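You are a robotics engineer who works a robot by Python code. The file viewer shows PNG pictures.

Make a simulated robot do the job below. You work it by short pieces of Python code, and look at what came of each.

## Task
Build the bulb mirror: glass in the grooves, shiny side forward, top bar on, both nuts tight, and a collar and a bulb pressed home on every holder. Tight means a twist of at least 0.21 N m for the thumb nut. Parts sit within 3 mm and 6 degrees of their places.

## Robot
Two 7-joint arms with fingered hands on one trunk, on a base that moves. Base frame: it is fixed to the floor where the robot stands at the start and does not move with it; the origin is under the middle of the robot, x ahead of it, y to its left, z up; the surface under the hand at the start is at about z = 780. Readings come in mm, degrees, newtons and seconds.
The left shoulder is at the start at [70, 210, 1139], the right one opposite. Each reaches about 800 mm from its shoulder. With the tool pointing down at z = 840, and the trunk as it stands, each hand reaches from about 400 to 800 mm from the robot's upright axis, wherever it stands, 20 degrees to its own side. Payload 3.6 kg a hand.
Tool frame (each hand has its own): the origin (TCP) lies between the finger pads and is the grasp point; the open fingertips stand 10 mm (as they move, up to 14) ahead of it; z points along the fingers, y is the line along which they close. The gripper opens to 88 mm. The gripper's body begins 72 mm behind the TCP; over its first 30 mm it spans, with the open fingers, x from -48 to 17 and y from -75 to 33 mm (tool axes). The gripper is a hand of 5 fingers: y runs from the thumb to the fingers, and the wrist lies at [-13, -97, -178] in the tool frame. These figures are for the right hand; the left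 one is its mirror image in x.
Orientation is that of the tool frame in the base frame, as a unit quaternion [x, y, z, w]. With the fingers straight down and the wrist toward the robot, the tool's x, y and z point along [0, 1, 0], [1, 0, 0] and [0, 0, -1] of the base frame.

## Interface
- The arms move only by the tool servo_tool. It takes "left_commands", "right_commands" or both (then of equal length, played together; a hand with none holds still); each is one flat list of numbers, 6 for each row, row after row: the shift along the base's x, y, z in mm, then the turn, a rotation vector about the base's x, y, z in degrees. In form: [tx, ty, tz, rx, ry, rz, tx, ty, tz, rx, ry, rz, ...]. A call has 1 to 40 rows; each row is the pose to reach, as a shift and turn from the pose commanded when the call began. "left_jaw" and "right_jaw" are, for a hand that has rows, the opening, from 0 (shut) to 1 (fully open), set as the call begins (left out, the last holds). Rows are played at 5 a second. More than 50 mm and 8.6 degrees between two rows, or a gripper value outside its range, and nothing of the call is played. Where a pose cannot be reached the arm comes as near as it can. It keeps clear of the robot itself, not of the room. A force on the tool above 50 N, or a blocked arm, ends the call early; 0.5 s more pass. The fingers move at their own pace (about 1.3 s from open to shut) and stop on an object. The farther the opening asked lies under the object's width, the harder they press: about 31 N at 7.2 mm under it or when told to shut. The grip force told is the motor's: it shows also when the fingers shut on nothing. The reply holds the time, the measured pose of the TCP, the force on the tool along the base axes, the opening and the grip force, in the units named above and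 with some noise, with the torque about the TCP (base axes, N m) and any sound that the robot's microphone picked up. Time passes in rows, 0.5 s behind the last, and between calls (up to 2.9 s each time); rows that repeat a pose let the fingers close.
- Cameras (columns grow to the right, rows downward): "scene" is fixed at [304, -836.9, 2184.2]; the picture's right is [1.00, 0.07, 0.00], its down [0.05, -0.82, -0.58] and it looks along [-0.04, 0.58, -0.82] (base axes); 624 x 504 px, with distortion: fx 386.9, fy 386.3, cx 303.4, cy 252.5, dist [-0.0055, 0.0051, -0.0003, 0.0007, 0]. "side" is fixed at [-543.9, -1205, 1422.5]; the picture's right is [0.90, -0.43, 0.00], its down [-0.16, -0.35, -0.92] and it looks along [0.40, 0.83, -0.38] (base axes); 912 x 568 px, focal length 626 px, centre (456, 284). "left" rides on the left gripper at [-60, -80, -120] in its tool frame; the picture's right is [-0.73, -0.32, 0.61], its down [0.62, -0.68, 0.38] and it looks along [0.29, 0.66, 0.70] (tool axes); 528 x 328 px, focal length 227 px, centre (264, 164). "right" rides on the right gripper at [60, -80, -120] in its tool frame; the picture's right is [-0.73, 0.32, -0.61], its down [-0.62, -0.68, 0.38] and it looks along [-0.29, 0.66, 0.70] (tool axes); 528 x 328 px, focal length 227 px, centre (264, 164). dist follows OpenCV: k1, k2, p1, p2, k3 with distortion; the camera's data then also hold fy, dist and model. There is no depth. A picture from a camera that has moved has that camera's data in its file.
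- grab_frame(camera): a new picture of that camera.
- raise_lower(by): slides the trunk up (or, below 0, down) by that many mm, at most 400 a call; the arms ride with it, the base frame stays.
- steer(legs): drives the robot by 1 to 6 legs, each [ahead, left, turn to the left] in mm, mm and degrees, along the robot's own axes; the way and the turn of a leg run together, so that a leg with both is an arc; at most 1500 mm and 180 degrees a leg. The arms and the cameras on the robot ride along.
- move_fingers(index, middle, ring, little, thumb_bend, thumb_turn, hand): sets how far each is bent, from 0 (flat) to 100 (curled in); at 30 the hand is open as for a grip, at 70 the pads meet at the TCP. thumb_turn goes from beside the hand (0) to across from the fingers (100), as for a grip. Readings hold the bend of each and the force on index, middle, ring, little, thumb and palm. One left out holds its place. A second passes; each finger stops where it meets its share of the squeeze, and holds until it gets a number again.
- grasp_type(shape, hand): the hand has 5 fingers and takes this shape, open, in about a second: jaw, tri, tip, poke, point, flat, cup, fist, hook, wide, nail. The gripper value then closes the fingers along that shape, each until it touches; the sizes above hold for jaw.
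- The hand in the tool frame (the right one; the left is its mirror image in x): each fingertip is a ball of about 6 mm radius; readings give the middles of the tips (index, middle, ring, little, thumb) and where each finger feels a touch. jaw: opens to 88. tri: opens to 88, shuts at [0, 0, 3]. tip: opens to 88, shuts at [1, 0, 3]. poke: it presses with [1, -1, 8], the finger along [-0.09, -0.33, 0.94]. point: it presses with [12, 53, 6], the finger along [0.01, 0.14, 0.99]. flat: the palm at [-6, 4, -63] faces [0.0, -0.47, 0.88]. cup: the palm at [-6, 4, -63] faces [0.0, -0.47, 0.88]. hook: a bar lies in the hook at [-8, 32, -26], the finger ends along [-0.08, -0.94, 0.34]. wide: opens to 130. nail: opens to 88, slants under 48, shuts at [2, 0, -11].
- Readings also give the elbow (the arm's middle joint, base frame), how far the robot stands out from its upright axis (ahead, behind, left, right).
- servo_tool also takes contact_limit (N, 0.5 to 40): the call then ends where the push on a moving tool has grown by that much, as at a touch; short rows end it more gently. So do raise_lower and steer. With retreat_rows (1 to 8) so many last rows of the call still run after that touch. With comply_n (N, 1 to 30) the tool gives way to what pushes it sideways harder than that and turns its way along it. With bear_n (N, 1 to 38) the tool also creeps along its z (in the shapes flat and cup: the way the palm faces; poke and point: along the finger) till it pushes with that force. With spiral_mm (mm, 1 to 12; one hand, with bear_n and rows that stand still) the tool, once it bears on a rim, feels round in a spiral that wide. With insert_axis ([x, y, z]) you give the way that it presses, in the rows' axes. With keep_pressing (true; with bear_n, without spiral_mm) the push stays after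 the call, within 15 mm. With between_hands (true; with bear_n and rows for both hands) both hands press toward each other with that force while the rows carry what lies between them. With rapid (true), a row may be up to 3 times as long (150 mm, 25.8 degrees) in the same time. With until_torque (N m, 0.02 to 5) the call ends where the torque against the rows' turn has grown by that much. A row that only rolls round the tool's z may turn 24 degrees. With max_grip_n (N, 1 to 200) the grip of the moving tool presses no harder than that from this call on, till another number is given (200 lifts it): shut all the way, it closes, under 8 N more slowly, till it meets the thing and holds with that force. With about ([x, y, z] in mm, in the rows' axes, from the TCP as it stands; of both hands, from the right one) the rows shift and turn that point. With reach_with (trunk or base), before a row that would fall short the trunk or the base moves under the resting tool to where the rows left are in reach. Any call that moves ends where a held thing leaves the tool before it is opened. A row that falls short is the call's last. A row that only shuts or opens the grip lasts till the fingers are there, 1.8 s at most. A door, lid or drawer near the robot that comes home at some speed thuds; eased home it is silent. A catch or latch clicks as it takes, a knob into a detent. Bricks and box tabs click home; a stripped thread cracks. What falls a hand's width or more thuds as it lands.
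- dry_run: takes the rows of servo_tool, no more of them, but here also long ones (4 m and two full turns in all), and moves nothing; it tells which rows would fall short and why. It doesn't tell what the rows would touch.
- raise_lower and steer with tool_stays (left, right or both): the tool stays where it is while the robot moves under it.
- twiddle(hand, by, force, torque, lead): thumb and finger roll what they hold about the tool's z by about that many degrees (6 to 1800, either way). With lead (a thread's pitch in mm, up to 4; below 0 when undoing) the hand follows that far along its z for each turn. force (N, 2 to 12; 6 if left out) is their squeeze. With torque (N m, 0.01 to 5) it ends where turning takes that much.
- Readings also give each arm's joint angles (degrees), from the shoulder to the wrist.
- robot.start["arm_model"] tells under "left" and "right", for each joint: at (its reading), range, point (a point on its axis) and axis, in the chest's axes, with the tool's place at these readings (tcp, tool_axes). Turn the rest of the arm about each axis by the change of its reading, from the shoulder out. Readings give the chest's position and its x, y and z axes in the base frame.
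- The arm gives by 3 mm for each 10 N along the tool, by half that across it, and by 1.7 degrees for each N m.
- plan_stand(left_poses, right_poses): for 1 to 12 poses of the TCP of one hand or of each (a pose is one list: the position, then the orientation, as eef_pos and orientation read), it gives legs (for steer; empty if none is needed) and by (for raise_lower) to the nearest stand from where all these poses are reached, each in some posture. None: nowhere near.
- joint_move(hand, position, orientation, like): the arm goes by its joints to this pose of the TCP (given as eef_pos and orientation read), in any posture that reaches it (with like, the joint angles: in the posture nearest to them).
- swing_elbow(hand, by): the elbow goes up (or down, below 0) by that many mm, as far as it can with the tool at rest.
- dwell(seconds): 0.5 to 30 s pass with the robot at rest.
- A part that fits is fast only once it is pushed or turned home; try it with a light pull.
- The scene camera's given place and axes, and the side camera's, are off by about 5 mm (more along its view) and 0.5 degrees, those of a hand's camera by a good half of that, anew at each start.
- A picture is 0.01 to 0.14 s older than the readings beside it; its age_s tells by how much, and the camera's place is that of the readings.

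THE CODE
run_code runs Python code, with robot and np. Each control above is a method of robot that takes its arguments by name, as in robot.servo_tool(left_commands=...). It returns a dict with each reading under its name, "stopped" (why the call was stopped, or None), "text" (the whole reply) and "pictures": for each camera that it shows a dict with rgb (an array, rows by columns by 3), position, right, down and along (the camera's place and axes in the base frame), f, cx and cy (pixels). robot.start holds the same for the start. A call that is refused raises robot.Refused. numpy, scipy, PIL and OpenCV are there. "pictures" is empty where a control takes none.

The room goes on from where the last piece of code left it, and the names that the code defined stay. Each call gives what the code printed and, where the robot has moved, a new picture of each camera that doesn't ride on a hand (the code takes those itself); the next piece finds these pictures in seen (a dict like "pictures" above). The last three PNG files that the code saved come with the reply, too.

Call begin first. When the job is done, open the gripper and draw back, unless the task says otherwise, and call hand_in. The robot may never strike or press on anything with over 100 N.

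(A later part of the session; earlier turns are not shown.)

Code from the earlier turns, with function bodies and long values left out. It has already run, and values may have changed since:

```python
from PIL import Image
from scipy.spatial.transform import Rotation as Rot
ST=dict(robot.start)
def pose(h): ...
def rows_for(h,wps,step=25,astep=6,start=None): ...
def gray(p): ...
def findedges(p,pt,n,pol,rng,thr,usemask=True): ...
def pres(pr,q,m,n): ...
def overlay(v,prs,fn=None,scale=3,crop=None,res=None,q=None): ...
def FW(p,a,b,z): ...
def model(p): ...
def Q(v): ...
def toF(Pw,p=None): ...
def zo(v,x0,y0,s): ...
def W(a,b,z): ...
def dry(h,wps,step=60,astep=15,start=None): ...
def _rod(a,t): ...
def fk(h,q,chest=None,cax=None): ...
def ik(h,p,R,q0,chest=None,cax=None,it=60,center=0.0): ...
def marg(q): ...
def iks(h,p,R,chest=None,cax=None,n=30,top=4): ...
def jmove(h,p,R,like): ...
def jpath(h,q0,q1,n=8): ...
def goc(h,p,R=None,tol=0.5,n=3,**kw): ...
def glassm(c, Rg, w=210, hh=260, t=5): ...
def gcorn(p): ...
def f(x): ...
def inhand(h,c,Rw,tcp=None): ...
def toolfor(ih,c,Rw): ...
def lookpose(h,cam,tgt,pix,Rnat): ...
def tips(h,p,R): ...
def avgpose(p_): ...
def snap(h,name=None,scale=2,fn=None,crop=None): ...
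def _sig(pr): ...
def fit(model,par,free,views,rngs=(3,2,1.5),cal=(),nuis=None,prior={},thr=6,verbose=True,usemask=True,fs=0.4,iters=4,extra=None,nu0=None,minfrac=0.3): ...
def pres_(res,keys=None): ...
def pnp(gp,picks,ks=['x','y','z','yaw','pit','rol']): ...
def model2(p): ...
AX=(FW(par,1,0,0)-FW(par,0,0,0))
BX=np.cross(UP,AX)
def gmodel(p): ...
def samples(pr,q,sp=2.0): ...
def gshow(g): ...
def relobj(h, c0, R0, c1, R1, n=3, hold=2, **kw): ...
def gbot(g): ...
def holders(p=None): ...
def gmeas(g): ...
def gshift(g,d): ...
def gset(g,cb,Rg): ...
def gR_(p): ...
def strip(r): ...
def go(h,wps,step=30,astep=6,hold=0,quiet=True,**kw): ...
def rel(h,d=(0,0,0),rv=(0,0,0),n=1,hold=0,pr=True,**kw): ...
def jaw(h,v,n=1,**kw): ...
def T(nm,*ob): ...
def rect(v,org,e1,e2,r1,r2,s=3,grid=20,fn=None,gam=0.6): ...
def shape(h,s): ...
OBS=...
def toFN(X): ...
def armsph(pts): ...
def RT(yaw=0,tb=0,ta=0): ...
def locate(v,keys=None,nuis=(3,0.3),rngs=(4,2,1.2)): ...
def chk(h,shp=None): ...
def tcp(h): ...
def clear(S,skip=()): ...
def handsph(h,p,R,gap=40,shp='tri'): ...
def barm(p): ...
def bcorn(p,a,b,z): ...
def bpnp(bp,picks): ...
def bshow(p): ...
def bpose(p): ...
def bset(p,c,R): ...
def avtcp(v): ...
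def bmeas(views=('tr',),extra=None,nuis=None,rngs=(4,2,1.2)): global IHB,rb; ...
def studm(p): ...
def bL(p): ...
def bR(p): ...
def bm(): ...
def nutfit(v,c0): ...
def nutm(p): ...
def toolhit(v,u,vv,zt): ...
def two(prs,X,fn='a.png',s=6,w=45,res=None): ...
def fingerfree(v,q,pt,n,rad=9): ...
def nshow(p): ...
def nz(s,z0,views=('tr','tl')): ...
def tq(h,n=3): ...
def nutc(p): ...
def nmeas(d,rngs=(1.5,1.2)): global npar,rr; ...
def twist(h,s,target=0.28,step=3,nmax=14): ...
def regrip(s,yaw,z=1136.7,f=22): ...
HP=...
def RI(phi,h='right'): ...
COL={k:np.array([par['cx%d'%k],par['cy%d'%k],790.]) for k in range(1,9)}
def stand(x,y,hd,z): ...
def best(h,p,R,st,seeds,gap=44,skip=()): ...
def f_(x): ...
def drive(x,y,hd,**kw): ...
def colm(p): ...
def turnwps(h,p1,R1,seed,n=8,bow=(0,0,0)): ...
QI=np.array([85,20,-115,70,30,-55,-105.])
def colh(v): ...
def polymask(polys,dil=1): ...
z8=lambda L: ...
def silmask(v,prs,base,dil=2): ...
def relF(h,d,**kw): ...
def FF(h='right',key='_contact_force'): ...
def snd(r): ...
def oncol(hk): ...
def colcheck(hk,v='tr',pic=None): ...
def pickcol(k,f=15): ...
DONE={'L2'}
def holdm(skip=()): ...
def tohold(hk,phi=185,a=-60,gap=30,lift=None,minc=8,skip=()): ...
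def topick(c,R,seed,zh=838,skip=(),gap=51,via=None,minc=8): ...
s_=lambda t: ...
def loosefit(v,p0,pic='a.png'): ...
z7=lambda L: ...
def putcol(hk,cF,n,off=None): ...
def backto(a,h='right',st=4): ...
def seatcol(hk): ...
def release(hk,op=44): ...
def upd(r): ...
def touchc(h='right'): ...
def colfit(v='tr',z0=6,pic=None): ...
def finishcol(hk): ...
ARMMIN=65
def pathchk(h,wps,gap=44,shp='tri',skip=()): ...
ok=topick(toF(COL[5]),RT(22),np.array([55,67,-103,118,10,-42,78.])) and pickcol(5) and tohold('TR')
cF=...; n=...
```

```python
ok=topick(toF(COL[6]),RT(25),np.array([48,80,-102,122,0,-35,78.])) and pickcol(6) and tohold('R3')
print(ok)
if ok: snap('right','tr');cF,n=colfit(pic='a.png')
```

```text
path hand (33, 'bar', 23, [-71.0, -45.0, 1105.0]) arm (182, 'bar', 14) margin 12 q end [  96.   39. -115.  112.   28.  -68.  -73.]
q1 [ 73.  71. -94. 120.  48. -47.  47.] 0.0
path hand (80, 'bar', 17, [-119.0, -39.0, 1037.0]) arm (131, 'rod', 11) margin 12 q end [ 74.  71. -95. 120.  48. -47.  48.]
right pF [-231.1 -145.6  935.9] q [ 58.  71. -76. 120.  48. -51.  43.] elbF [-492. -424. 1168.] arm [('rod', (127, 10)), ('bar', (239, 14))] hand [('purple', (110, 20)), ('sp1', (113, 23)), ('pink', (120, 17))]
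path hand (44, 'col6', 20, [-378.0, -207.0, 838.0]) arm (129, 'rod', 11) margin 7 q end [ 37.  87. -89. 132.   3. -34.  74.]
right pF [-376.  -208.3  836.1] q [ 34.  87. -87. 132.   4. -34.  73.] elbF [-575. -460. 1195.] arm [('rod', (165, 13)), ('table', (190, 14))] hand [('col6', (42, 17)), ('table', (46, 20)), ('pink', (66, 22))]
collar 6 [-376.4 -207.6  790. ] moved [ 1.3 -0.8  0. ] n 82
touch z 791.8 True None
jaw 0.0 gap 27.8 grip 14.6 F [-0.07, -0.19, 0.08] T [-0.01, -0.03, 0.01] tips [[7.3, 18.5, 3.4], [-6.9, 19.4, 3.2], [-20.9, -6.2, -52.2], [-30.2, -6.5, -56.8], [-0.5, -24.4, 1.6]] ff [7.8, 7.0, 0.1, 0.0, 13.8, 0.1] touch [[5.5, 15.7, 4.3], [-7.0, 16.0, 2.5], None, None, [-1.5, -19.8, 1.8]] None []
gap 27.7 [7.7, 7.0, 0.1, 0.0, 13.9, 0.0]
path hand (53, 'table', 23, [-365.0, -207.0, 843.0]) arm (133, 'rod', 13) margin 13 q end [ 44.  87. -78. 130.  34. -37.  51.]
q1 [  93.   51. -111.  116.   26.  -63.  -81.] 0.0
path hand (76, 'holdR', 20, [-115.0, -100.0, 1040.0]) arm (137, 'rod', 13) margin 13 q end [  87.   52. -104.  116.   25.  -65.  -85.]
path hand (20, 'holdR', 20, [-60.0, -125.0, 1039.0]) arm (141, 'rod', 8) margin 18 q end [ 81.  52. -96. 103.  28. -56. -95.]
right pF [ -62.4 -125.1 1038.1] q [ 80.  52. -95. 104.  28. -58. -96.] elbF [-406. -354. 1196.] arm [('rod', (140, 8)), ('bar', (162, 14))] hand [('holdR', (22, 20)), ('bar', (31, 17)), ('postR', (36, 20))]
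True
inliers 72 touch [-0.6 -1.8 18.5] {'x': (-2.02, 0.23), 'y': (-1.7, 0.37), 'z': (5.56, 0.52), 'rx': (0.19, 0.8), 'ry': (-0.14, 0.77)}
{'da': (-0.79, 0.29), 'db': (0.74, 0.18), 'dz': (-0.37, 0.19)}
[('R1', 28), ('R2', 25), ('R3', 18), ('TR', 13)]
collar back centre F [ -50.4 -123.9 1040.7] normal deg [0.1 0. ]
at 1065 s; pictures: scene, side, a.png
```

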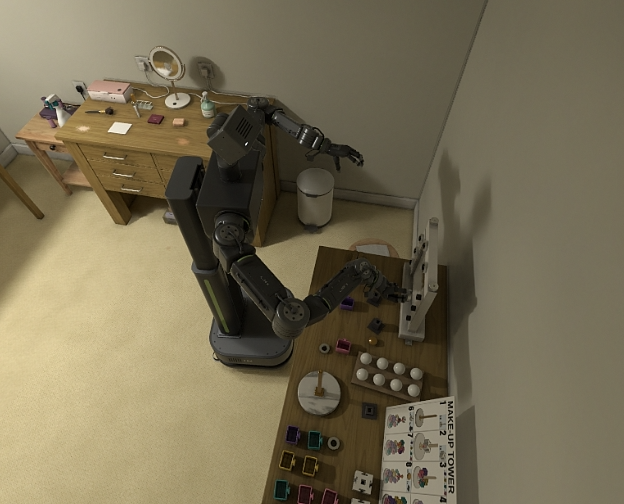

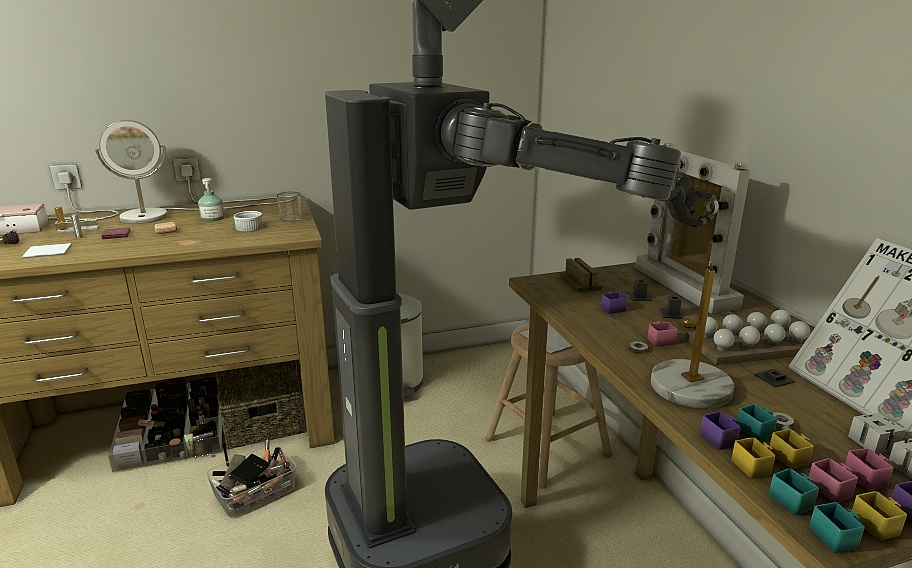

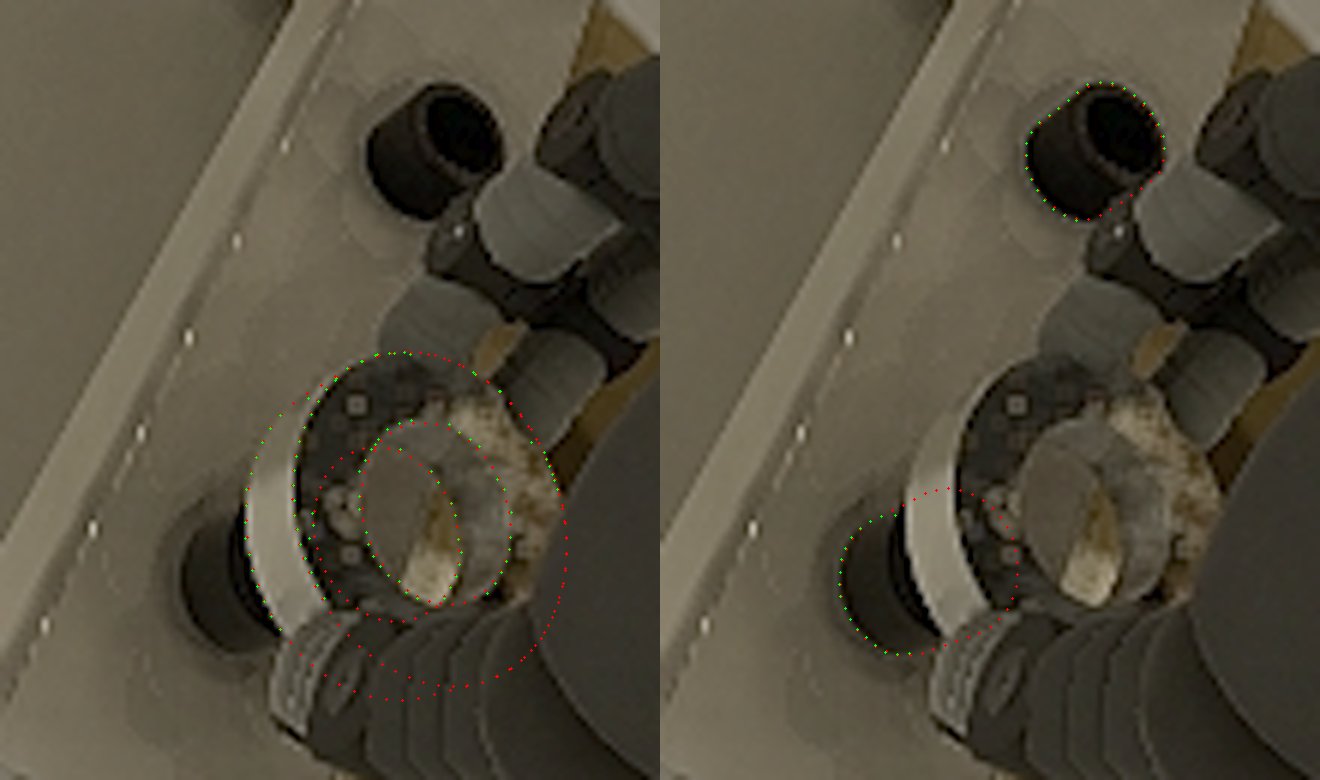

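```python
finishcol('R3')
```

```text
!! stopped in row 21 (right hand): the force on the tool changed by as much as was asked; the commanded pose now lies on the row's line, as far along as the tool got []
stop at [ -27.1 -125.4 1038.7] collar back -15.7 depth 14.8 [ 0.3 -1.3 -1.7] [8.4, 7.5, 0.1, 0.1, 14.6, 0.1]
True
jaw 0.5 gap 44.9 grip 0.0 F [-0.73, -0.13, -0.08] T [0.07, 0.02, 0.01] tips [[8.5, 27.9, 3.6], [-7.1, 28.1, 3.8], [-21.0, -6.2, -47.5], [-30.6, -7.9, -52.6], [0.0, -28.9, 2.6]] ff [0.0, 0.3, 0.0, 0.0, 0.1, 0.0] touch None None []
jaw 0.2159090909090909 gap 19.4 grip 0.0 F [0.12, -0.17, 0.18] T [0.0, -0.01, 0.0] tips [[7.4, 15.4, 3.2], [-6.5, 14.0, 2.3], [-20.7, -6.1, -46.1], [-31.2, -7.4, -52.1], [0.8, -16.4, 1.7]] ff [0.0, 0.0, 0.1, 0.0, 0.0, 0.0] touch None None []
  !! stopped in row 9 (right hand): the force on the tool changed by as much as was asked; the commanded pose now lies on the row's line, as far along as the tool got []
seat [ -37.6 -123.9 1039.2] [-5.1  0.9 -0.6] [5.4, 0.1, 0.0, 0.0, 0.0, 0.1] [[6.2, 16.5, 9.9], None, None, None, None]
jaw 0.58 gap 50.7 grip 0.1 F [0.28, 0.01, -0.04] T [-0.01, 0.01, 0.01] tips [[7.6, 30.6, 4.5], [-6.2, 31.7, 2.8], [-20.7, -6.1, -46.1], [-31.2, -7.4, -52.1], [0.1, -32.6, 2.1]] ff [0.0, 0.0, 0.1, 0.1, 0.1, 0.0] touch None None []
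{'da': (-0.16, 0.56), 'db': (1.51, 0.31), 'dz': (-0.64, 0.33), 's': (0.24, 0.5), 'tb': (-0.51, 0.91), 'tz': (-0.38, 0.94)}
right pF [ -52.9 -125.  1040.1] q [ 80.  51. -94. 102.  29. -57. -97.] elbF [-401. -352. 1194.] arm [('rod', (137, 8)), ('bar', (152, 14))] hand [('holdR', (13, 20)), ('bar', (16, 17)), ('postR', (27, 20))]
at 1084 s; pictures: scene, side, b.png, a.png
```

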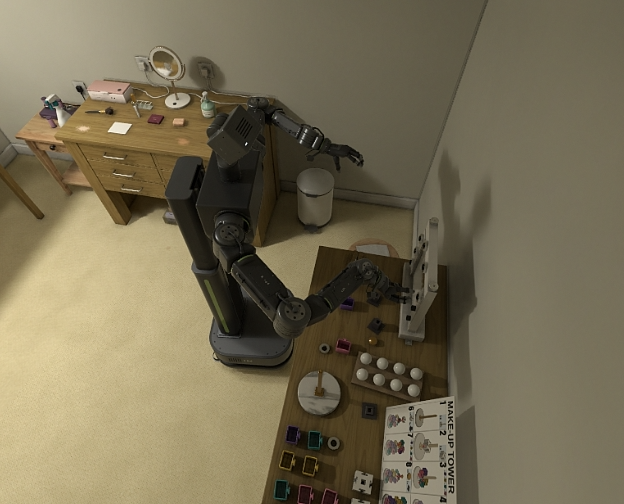

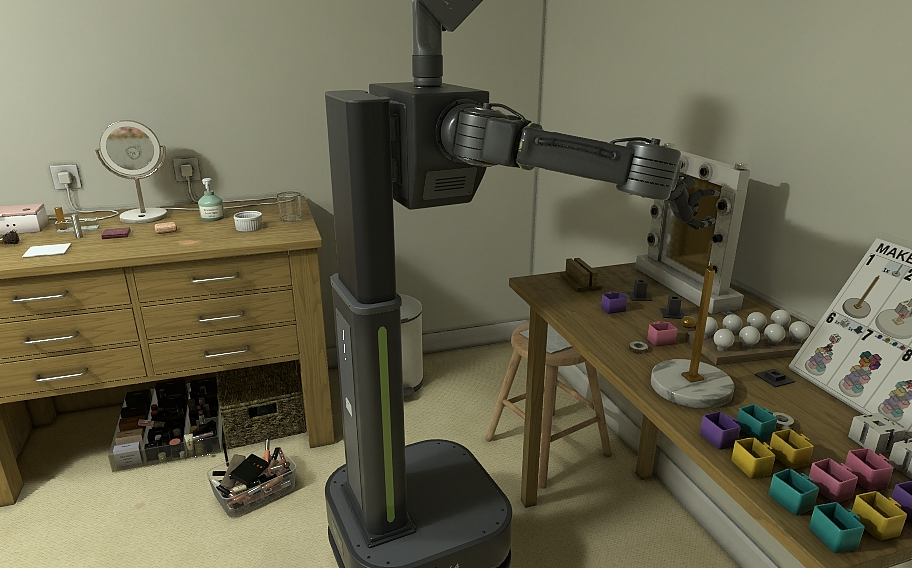

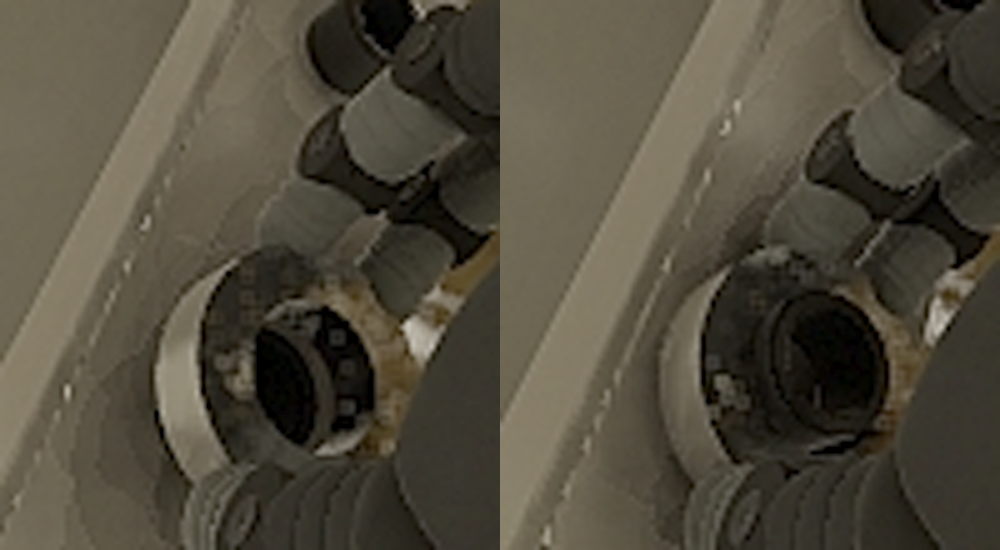

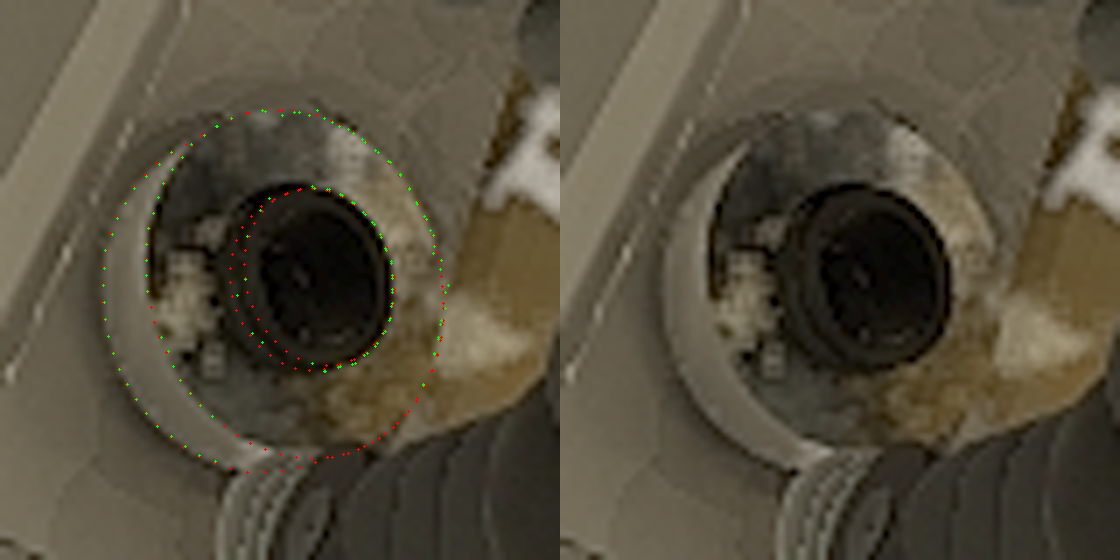

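```python
print(OBS['pink'],OBS['tbase'],OBS['rod'])
c=toF(COL[7])
ok=topick(c,RT(-15),np.array([55,78,-102,120,10,-55,105.]),zh=870)
snap('right','tr',fn='a.png')
a=rect('tr',W(0,0,790),AX,-BX,(-370,-190),(190,350),s=4);b=rect('tr',W(0,0,820),AX,-BX,(-370,-190),(190,350),s=4)
Image.fromarray(np.hstack([a,b])).save('b.png')
```

```text
([np.float64(-269.5245430481157), np.float64(-278.56061900000736), 780], [np.float64(-209.52454304811565), np.float64(-218.56061900000734), 822]) ([-370, -500, 780], [-210, -340, 805]) ([-299, -430, 780], [-279, -410, 1030])
path hand (30, 'holdR', 20, [-70.0, -125.0, 1042.0]) arm (138, 'rod', 8) margin 14 q end [ 80.  53. -96. 116.  24. -67. -89.]
q1 [  86.   67. -110.  123.   36.  -70.   95.] 0.0
path hand (82, 'holdR', 20, [-120.0, -101.0, 1037.0]) arm (132, 'rod', 7) margin 6 q end [  79.   68. -102.  123.   35.  -72.   92.]
right pF [-228.8 -188.1  934.5] q [ 48.  67. -66. 123.  32. -78.  81.] elbF [-490. -414. 1147.] arm [('rod', (131, 10)), ('bar', (248, 14))] hand [('pink', (105, 23)), ('sp1', (117, 20)), ('bulb1', (118, 23))]
path hand (40, 'pink', 20, [-309.0, -265.0, 870.0]) arm (134, 'rod', 10) margin 6 q end [ 37.  84. -77. 128.  17. -59.  95.]
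right pF [-309.3 -265.   870.2] q [ 32.  84. -71. 128.  18. -59.  94.] elbF [-563. -456. 1192.] arm [('rod', (136, 13)), ('tbase', (214, 14))] hand [('pink', (40, 20)), ('col7', (73, 23)), ('table', (80, 23))]
at 1095 s; pictures: scene, side, a.png, b.png
```

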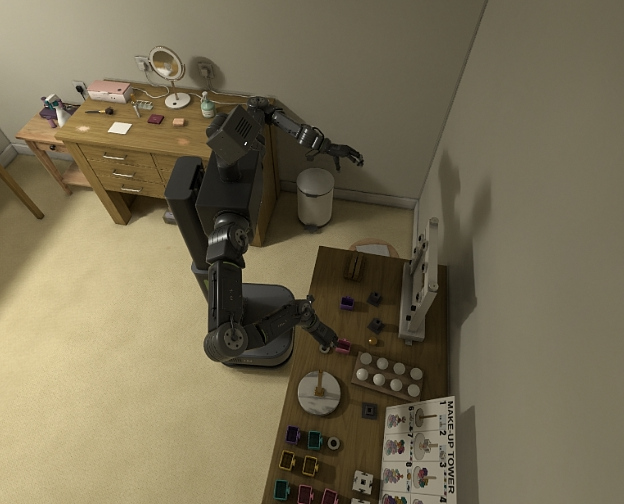

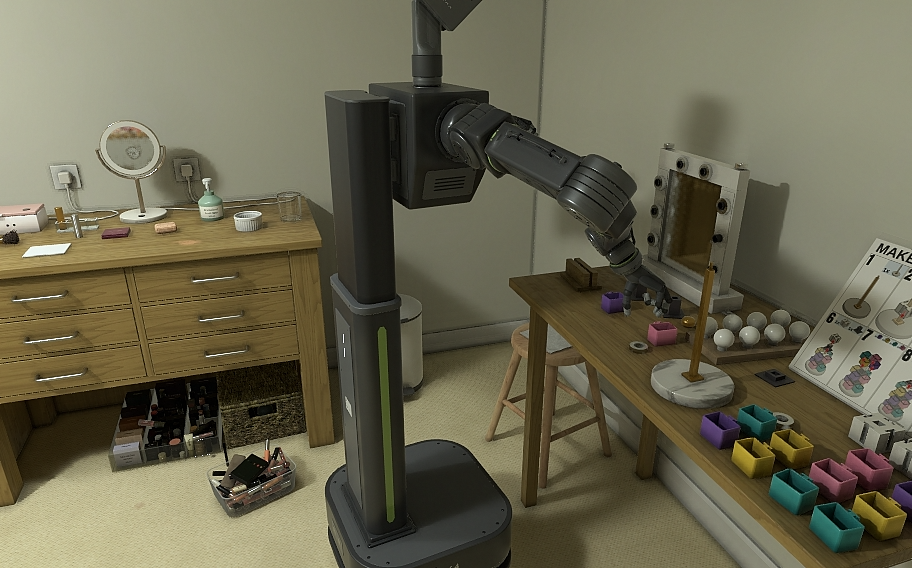

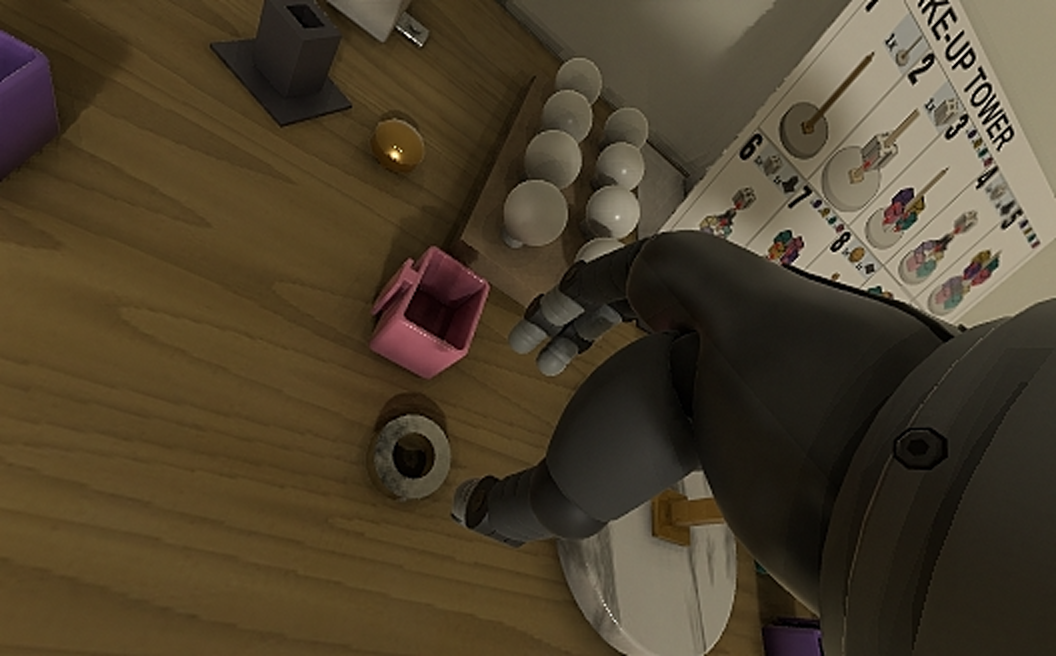

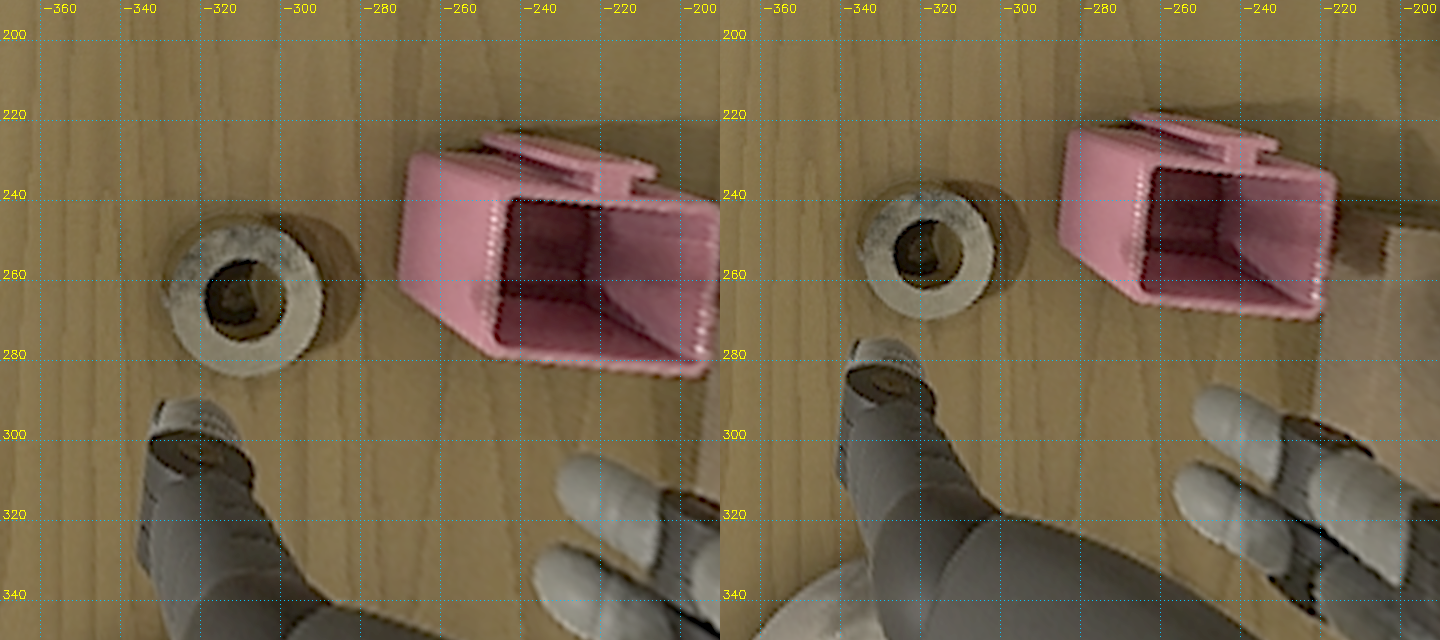

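```python
OBS['pink']=([-268,-269,780],[-215,-217,821])
print(clear(handsph('right',W(c[0],c[1],790),RT(-36),51),('table','col7')))
wps=[(W(c[0],c[1],838),RT(-36))];pathchk('right',wps,gap=51);dry('right',wps+[(W(c[0],c[1],789),None)],step=20,astep=8)
r=go('right',wps,step=10,astep=4,hold=2);chk('right')
ok=not(r['stopped'] or strip(r)) and pickcol(7)
print(ok);chk('right');snap('right','tr',fn='a.png')
```

```text
[('pink', (8, 19)), ('tbase', (34, 21)), ('tray', (67, 18))]
path hand (14, 'pink', 20, [-309.0, -265.0, 838.0]) arm (135, 'rod', 11) margin 5 q end [ 31.  74. -73. 123.  16. -76. 110.]
6 ['every row is in reach']
right pF [-309.  -263.7  837. ] q [ 30.  74. -70. 124.  16. -77. 110.] elbF [-540. -437. 1145.] arm [('rod', (137, 11)), ('pink', (186, 14))] hand [('pink', (13, 20)), ('col7', (42, 23)), ('table', (47, 23))]
collar 7 [-309.3 -265.1  790. ] moved [ 0.  -0.2  0. ] n 88
touch z 790.4 True [None, [-10.6, 30.9, 10.3], None, None, None]
jaw 0.0 gap 27.8 grip 15.1 F [0.21, -0.28, 0.46] T [0.0, 0.01, 0.01] tips [[6.6, 21.2, 3.9], [-7.2, 19.5, 4.2], [-21.4, -5.5, -51.0], [-29.8, -6.9, -56.1], [-0.4, -23.4, 2.3]] ff [7.5, 7.2, 0.0, 0.0, 14.1, 0.1] touch [[6.6, 17.6, 3.1], [-6.0, 16.5, 4.6], None, None, [0.8, -18.6, 1.8]] None []
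gap 27.6 [7.6, 7.2, 0.0, 0.0, 14.5, 0.0]
True
right pF [-308.1 -265.8  830.4] q [ 31.  74. -72. 123.  16. -76. 111.] elbF [-536. -436. 1142.] arm [('rod', (133, 11)), ('pink', (177, 14))] hand [('pink', (15, 20)), ('table', (40, 20)), ('tbase', (54, 22))]
at 1105 s; pictures: scene, side, a.png
```

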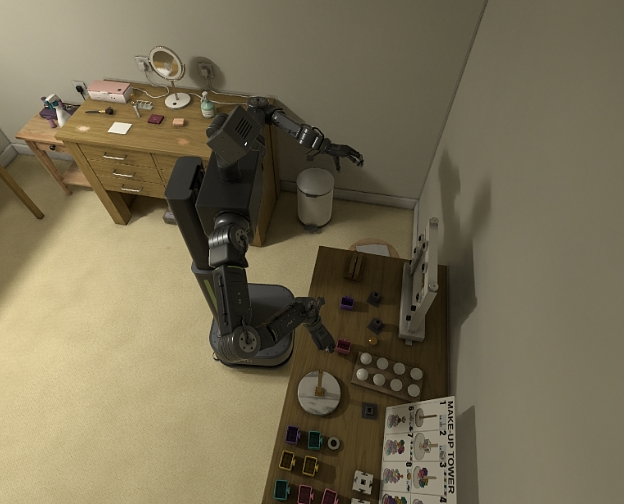

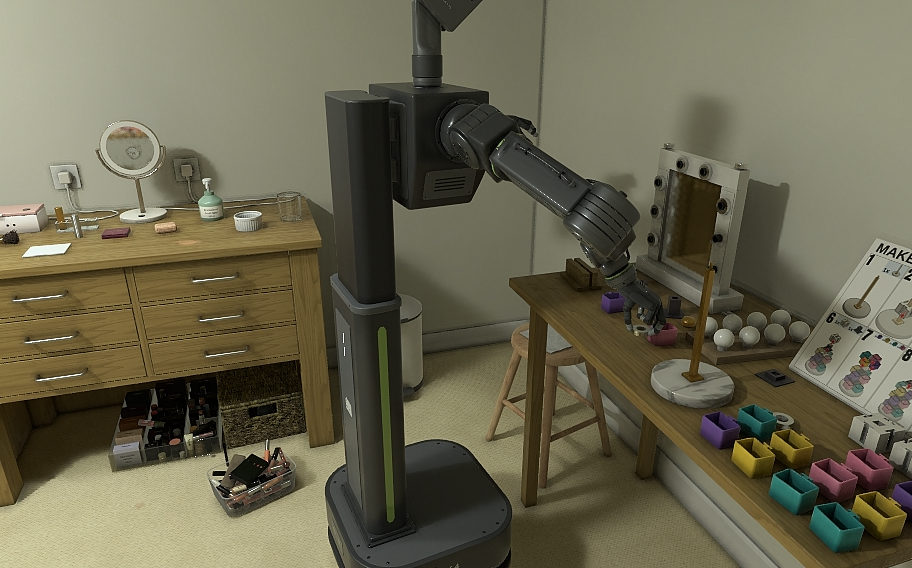

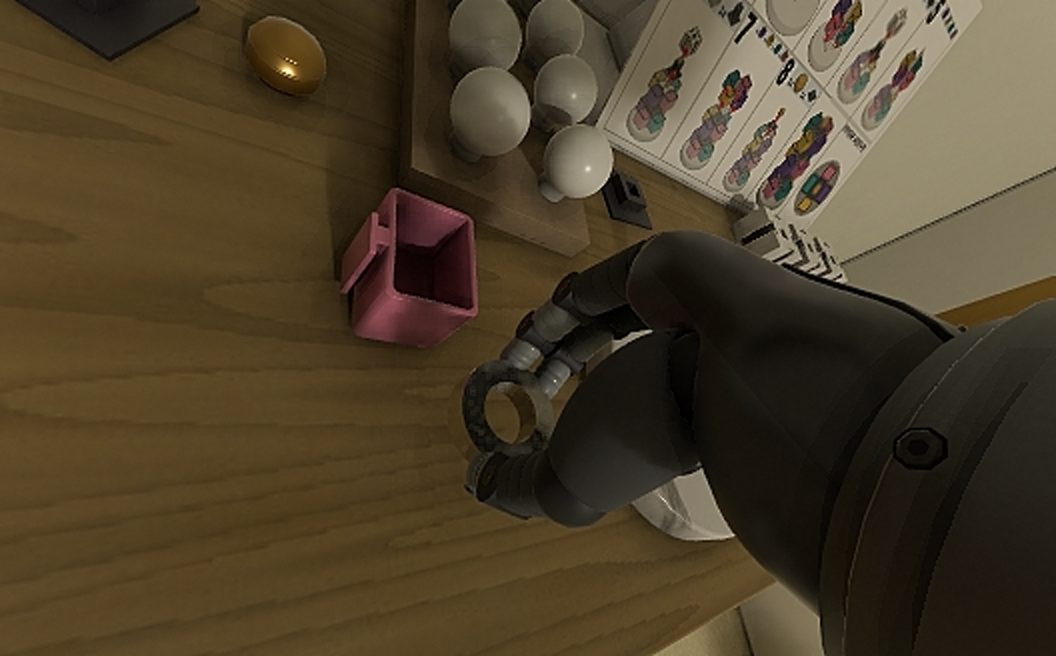

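```python
print(OBS['sp1'],OBS['gold'])
for phi in(165,175,185,195,205):
    print(phi,[clear(handsph('right',W(a,-125,880),RI(phi),g),('holdR',))[:2] for a,g in((-90,30),(-60,30),(-54,51),(-28,44))])
go('right',[(W(-312,-262,865),RT(-25)),(W(-280,-220,900),RT(10))],step=15,astep=6);chk('right')
```

```text
([-145, -151, 780], [-111, -117, 827]) ([-151, -217, 780], [-119, -185, 806])
165 [[('sp1', (4, 21)), ('gold', (48, 18))], [('sp1', (16, 21)), ('fbase', (30, 22))], [('fbase', (19, 22)), ('sp1', (19, 12))], [('postR', (2, 20)), ('fbase', (10, 21))]]
175 [[('sp1', (4, 21)), ('table', (50, 21))], [('sp1', (16, 21)), ('fbase', (30, 22))], [('fbase', (19, 22)), ('sp1', (19, 21))], [('postR', (2, 20)), ('fbase', (9, 21))]]
185 [[('sp1', (4, 18)), ('table', (50, 18))], [('sp1', (16, 18)), ('fbase', (30, 19))], [('fbase', (19, 19)), ('sp1', (19, 18))], [('postR', (2, 20)), ('fbase', (9, 18))]]
195 [[('sp1', (4, 18)), ('table', (50, 18))], [('sp1', (16, 18)), ('fbase', (30, 19))], [('fbase', (19, 19)), ('sp1', (19, 18))], [('postR', (2, 20)), ('fbase', (10, 18))]]
205 [[('sp1', (5, 18)), ('table', (51, 18))], [('sp1', (17, 18)), ('fbase', (31, 19))], [('fbase', (20, 19)), ('sp1', (20, 18))], [('postR', (2, 20)), ('fbase', (11, 18))]]
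right pF [-280.4 -219.5  900.6] q [ 38.  83. -69. 127.  31. -48.  64.] elbF [-551. -452. 1190.] arm [('rod', (127, 13)), ('pink', (229, 14))] hand [('pink', (71, 23)), ('table', (111, 20)), ('bulb1', (117, 22))]
at 1108 s; pictures: scene, side
```

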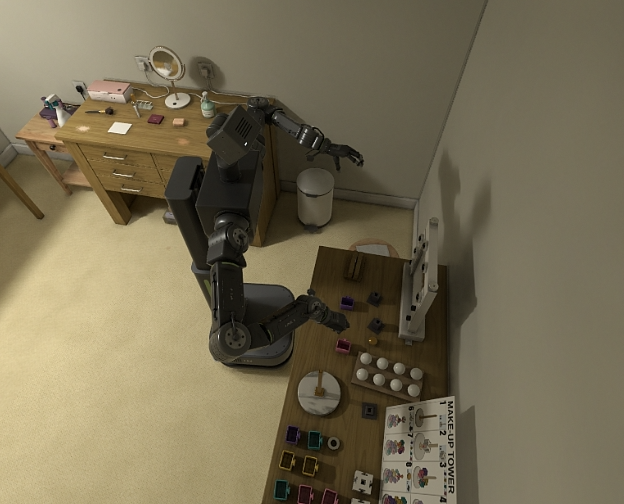

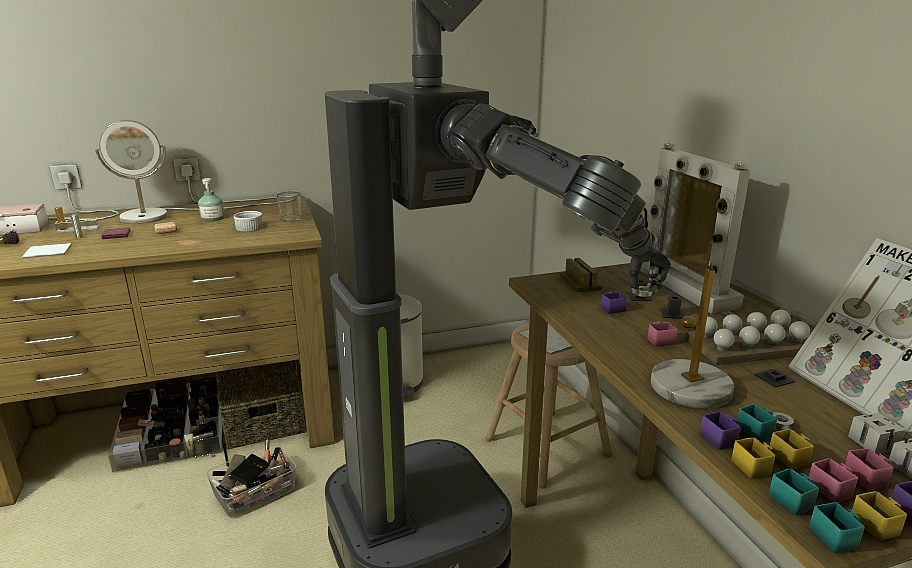

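```python
def tohold(hk,phi=185,a=-60,gap=30,lift=None,minc=8,skip=(),via=None):
    b,z=HP[hk];p,R=pose('right');pf=toF(p)
    if lift is not False:
        w0=lift or [(W(pf[0]+max(0,min(60,-260-pf[0])),pf[1],895),None)]
        if pathchk('right',w0,gap=gap,skip=skip)<minc: return False
        go('right',w0,step=20)
    wps=turnwps('right',W(*(via or (-115,b*0.8,max(z,945)))),RI(phi),QI)
    if pathchk('right',wps,gap=gap,skip=skip)<20: return False
    r=go('right',wps,step=30,astep=6,hold=1);chk('right')
    if r['stopped'] or strip(r): return False
    wps=[(W(a-12,b,z+25) if z<900 else W(a-30,b,z-1),RI(phi)),(W(a,b,z-1),None)]
    if pathchk('right',wps,gap=gap,skip=skip)<5: return False
    r=go('right',wps,step=10,hold=2);chk('right');return not(r['stopped'] or strip(r))
ok=tohold('R1',lift=False);print(ok)
if ok: snap('right','tr');cF,n=colfit(pic='a.png')
```

```text
q1 [  74.   48. -106.  107.   11.  -60.  -76.] 0.0
path hand (69, 'sp1', 18, [-120.0, -104.0, 944.0]) arm (116, 'rod', 8) margin 18 q end [  76.   48. -108.  107.   11.  -60.  -75.]
right pF [-115.8 -100.4  943.7] q [  72.   48. -103.  107.   11.  -61.  -78.] elbF [-403. -340. 1158.] arm [('rod', (117, 8)), ('purple', (171, 14))] hand [('sp1', (70, 18)), ('holdR', (76, 20)), ('sp2', (88, 21))]
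path hand (16, 'sp1', 18, [-60.0, -125.0, 879.0]) arm (103, 'rod', 8) margin 24 q end [  65.   42. -102.   85.    6.  -45.  -77.]
right pF [ -59.7 -124.9  879.8] q [  67.   42. -104.   86.    7.  -45.  -76.] elbF [-394. -316. 1134.] arm [('rod', (103, 8)), ('purple', (110, 14))] hand [('sp1', (17, 18)), ('holdR', (20, 17)), ('fbase', (32, 19))]
True
inliers 85 touch [ 0.9 -1.  18.7] {'x': (1.86, 0.21), 'y': (-0.23, 0.34), 'z': (5.49, 0.49), 'rx': (0.38, 0.7), 'ry': (-0.61, 0.69)}
{'da': (-0.43, 0.5), 'db': (0.91, 0.32), 'dz': (-0.63, 0.27)}
[('R1', 16), ('L1', 12), ('L1m', 6)]
collar back centre F [ -49.1 -127.   880.6] normal deg [0.6 0.2]
at 1117 s; pictures: scene, side, a.png
```

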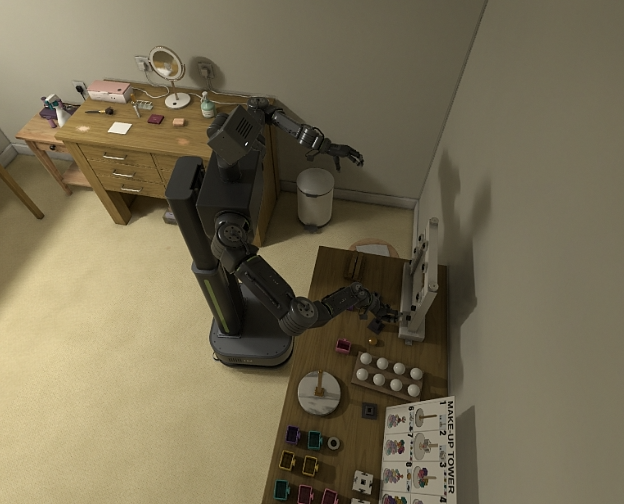

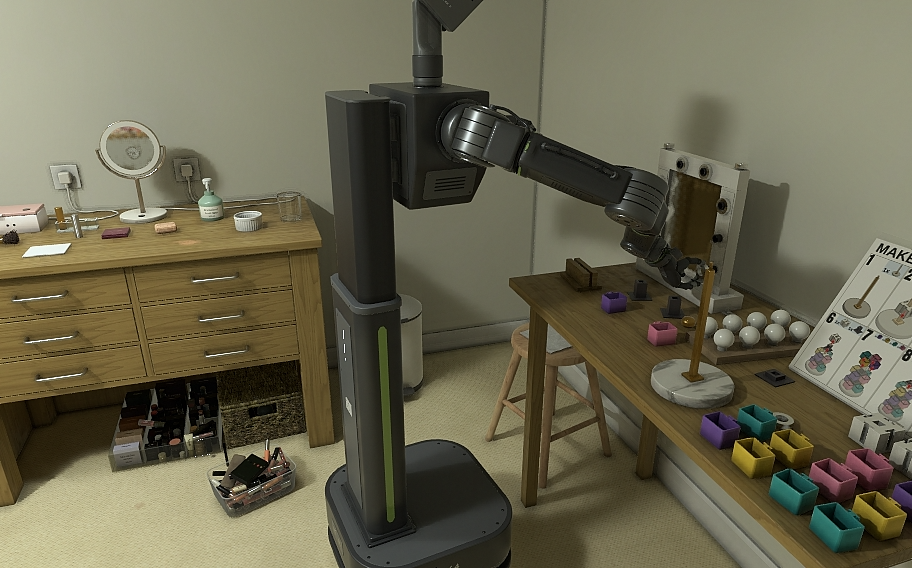

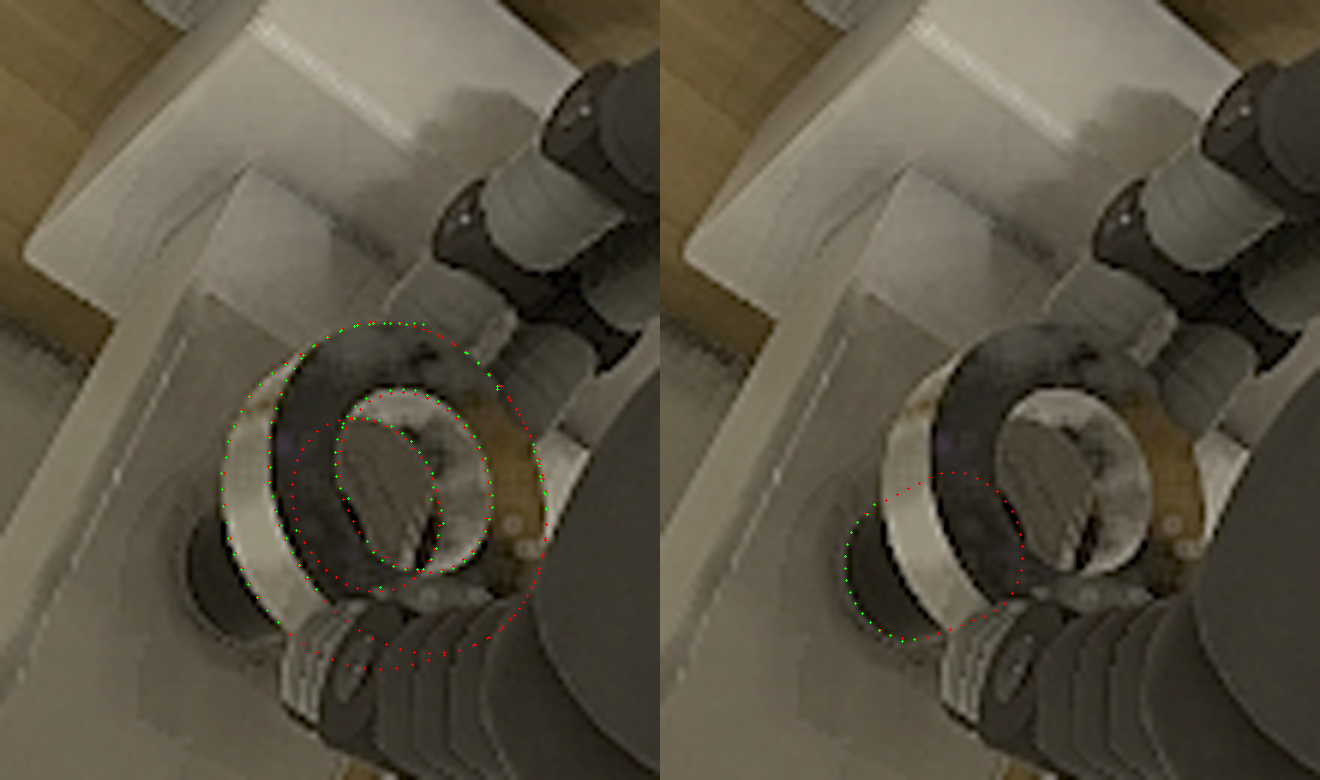

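```python
finishcol('R1')
```

```text
!! stopped in row 20 (right hand): the force on the tool changed by as much as was asked; the commanded pose now lies on the row's line, as far along as the tool got []
stop at [ -26.7 -122.7  880.4] collar back -15.7 depth 14.8 [-0.6  0.9 -1.2] [8.5, 6.9, 0.0, 0.0, 14.3, 0.0]
True
jaw 0.5 gap 43.6 grip 0.1 F [-0.28, 0.32, -0.23] T [-0.01, -0.04, 0.02] tips [[8.3, 28.2, 4.2], [-7.5, 27.9, 3.7], [-20.8, -5.9, -47.1], [-30.2, -6.2, -52.2], [0.1, -28.9, 3.0]] ff [0.0, 0.2, 0.1, 0.1, 0.0, 0.0] touch None None []
jaw 0.2159090909090909 gap 19.1 grip 0.0 F [-0.06, -0.1, 0.01] T [-0.01, 0.01, -0.03] tips [[7.0, 16.2, 3.1], [-7.1, 15.2, 2.9], [-20.7, -5.6, -46.1], [-30.5, -6.3, -51.8], [0.4, -15.9, 2.2]] ff [0.0, 0.0, 0.0, 0.0, 0.0, 0.0] touch None None []
  !! stopped in row 9 (right hand): the force on the tool changed by as much as was asked; the commanded pose now lies on the row's line, as far along as the tool got []
seat [ -36.2 -124.1  882.1] [-4.2  0.9 -0.9] [3.9, 0.3, 0.0, 0.0, 0.0, 0.0] [[7.9, 16.3, 10.0], [-9.6, 13.9, 10.3], None, None, None]
jaw 0.58 gap 49.5 grip 0.0 F [0.08, 0.05, -0.16] T [-0.02, 0.0, 0.0] tips [[7.3, 31.6, 3.7], [-7.6, 31.1, 2.9], [-20.7, -5.6, -46.1], [-30.5, -6.3, -51.8], [-0.7, -31.8, 1.7]] ff [0.1, 0.1, 0.0, 0.0, 0.0, 0.0] touch None None []
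{'da': (-0.47, 0.53), 'db': (1.69, 0.28), 'dz': (-0.19, 0.31), 's': (0.46, 0.49), 'tb': (-0.65, 0.89), 'tz': (-0.25, 0.88)}
right pF [ -54.6 -124.1  881.8] q [  67.   42. -104.   85.    8.  -44.  -77.] elbF [-394. -312. 1132.] arm [('rod', (105, 8)), ('purple', (110, 14))] hand [('holdR', (15, 17)), ('sp1', (18, 18)), ('fbase', (21, 19))]
at 1135 s; pictures: scene, side, b.png, a.png
```

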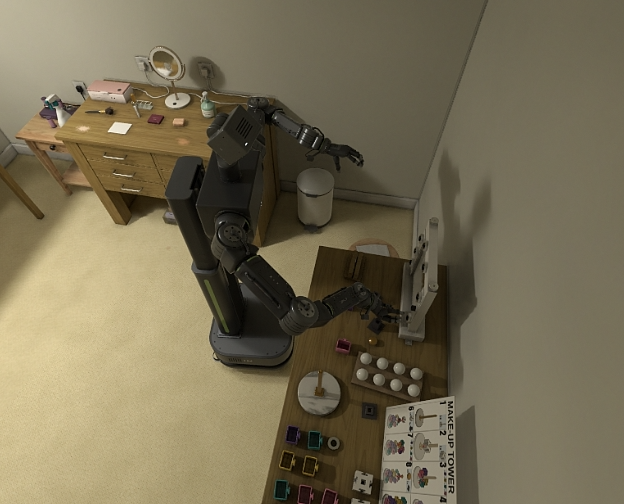

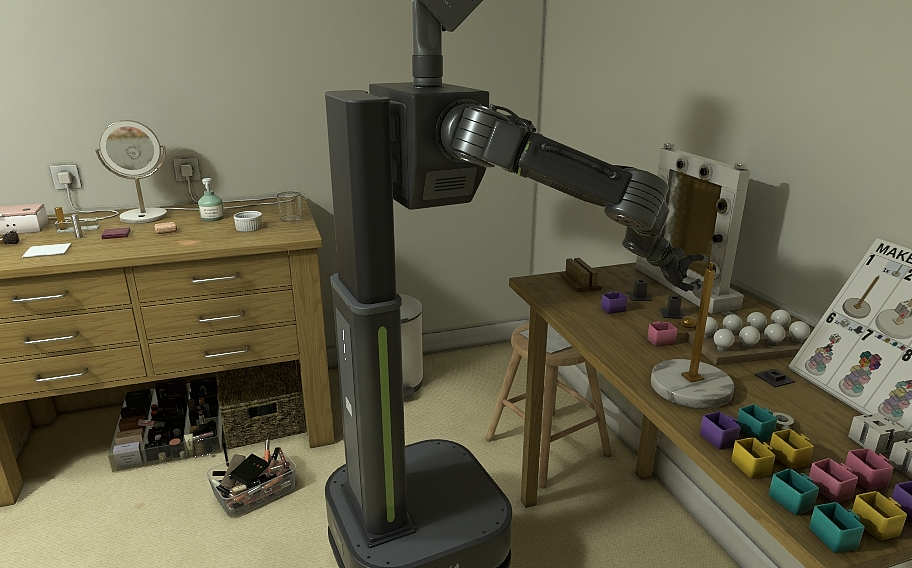

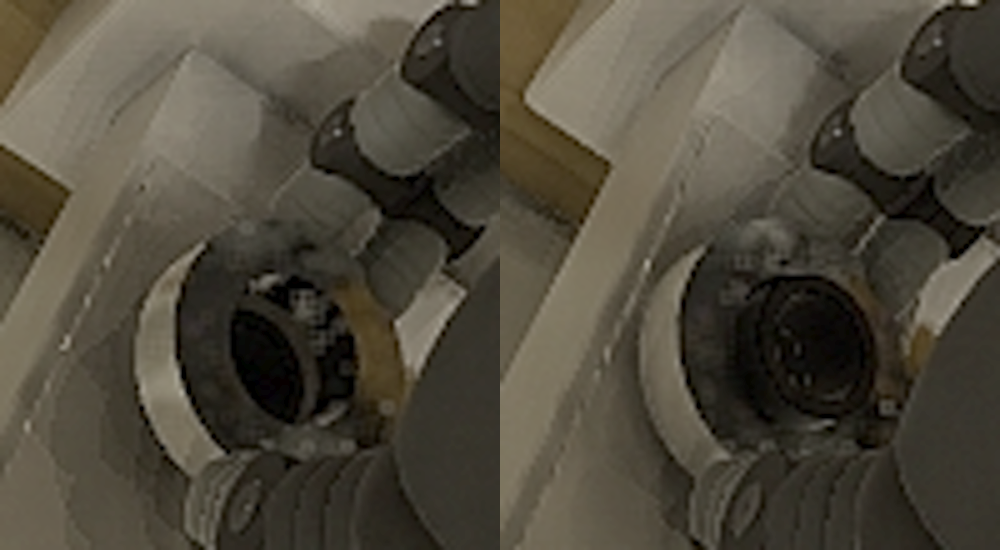

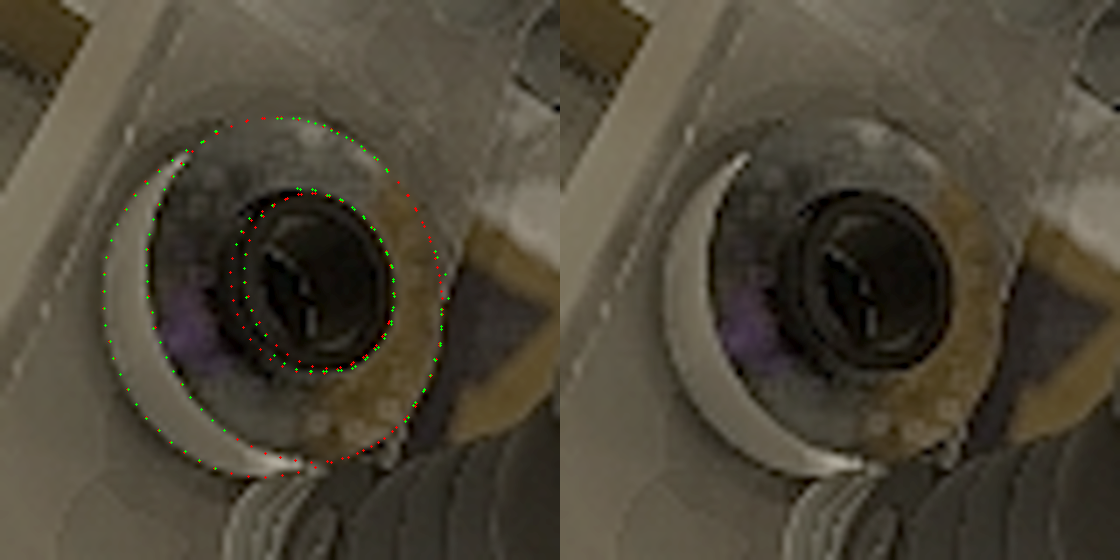

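```python
go('right',[(W(-62,-124,905),None),(W(-110,-110,960),None)],step=12,hold=1);chk('right')
snap('scene','sc');snap('side','sd')
a=rect('sc',W(0,0,785),AX,-BX,(-440,120),(240,780),s=1.6,grid=40);b=rect('sc',W(0,0,820),AX,-BX,(-440,120),(240,780),s=1.6,grid=40)
Image.fromarray(np.hstack([a,b])).save('a.png');print(ST['stands out'],[ (k,OBS[k]) for k in('poster1','poster2','poster3','tray')])
```

```text
right pF [-111.3 -110.7  959.6] q [  74.   51. -102.  108.   13.  -59.  -81.] elbF [-408. -350. 1168.] arm [('rod', (120, 8)), ('purple', (188, 14))] hand [('holdR', (72, 20)), ('sp1', (74, 18)), ('postR', (86, 17))]
[617.0, 267.0, 587.0, 499.0] [('poster1', ([-65, -900, 780], [150, -430, 870])), ('poster2', ([-20, -900, 870], [150, -430, 960])), ('poster3', ([30, -900, 960], [150, -430, 1050])), ('tray', ([-192, -400, 780], [59, -258, 796]))]
at 1138 s; pictures: scene, side, a.png
```

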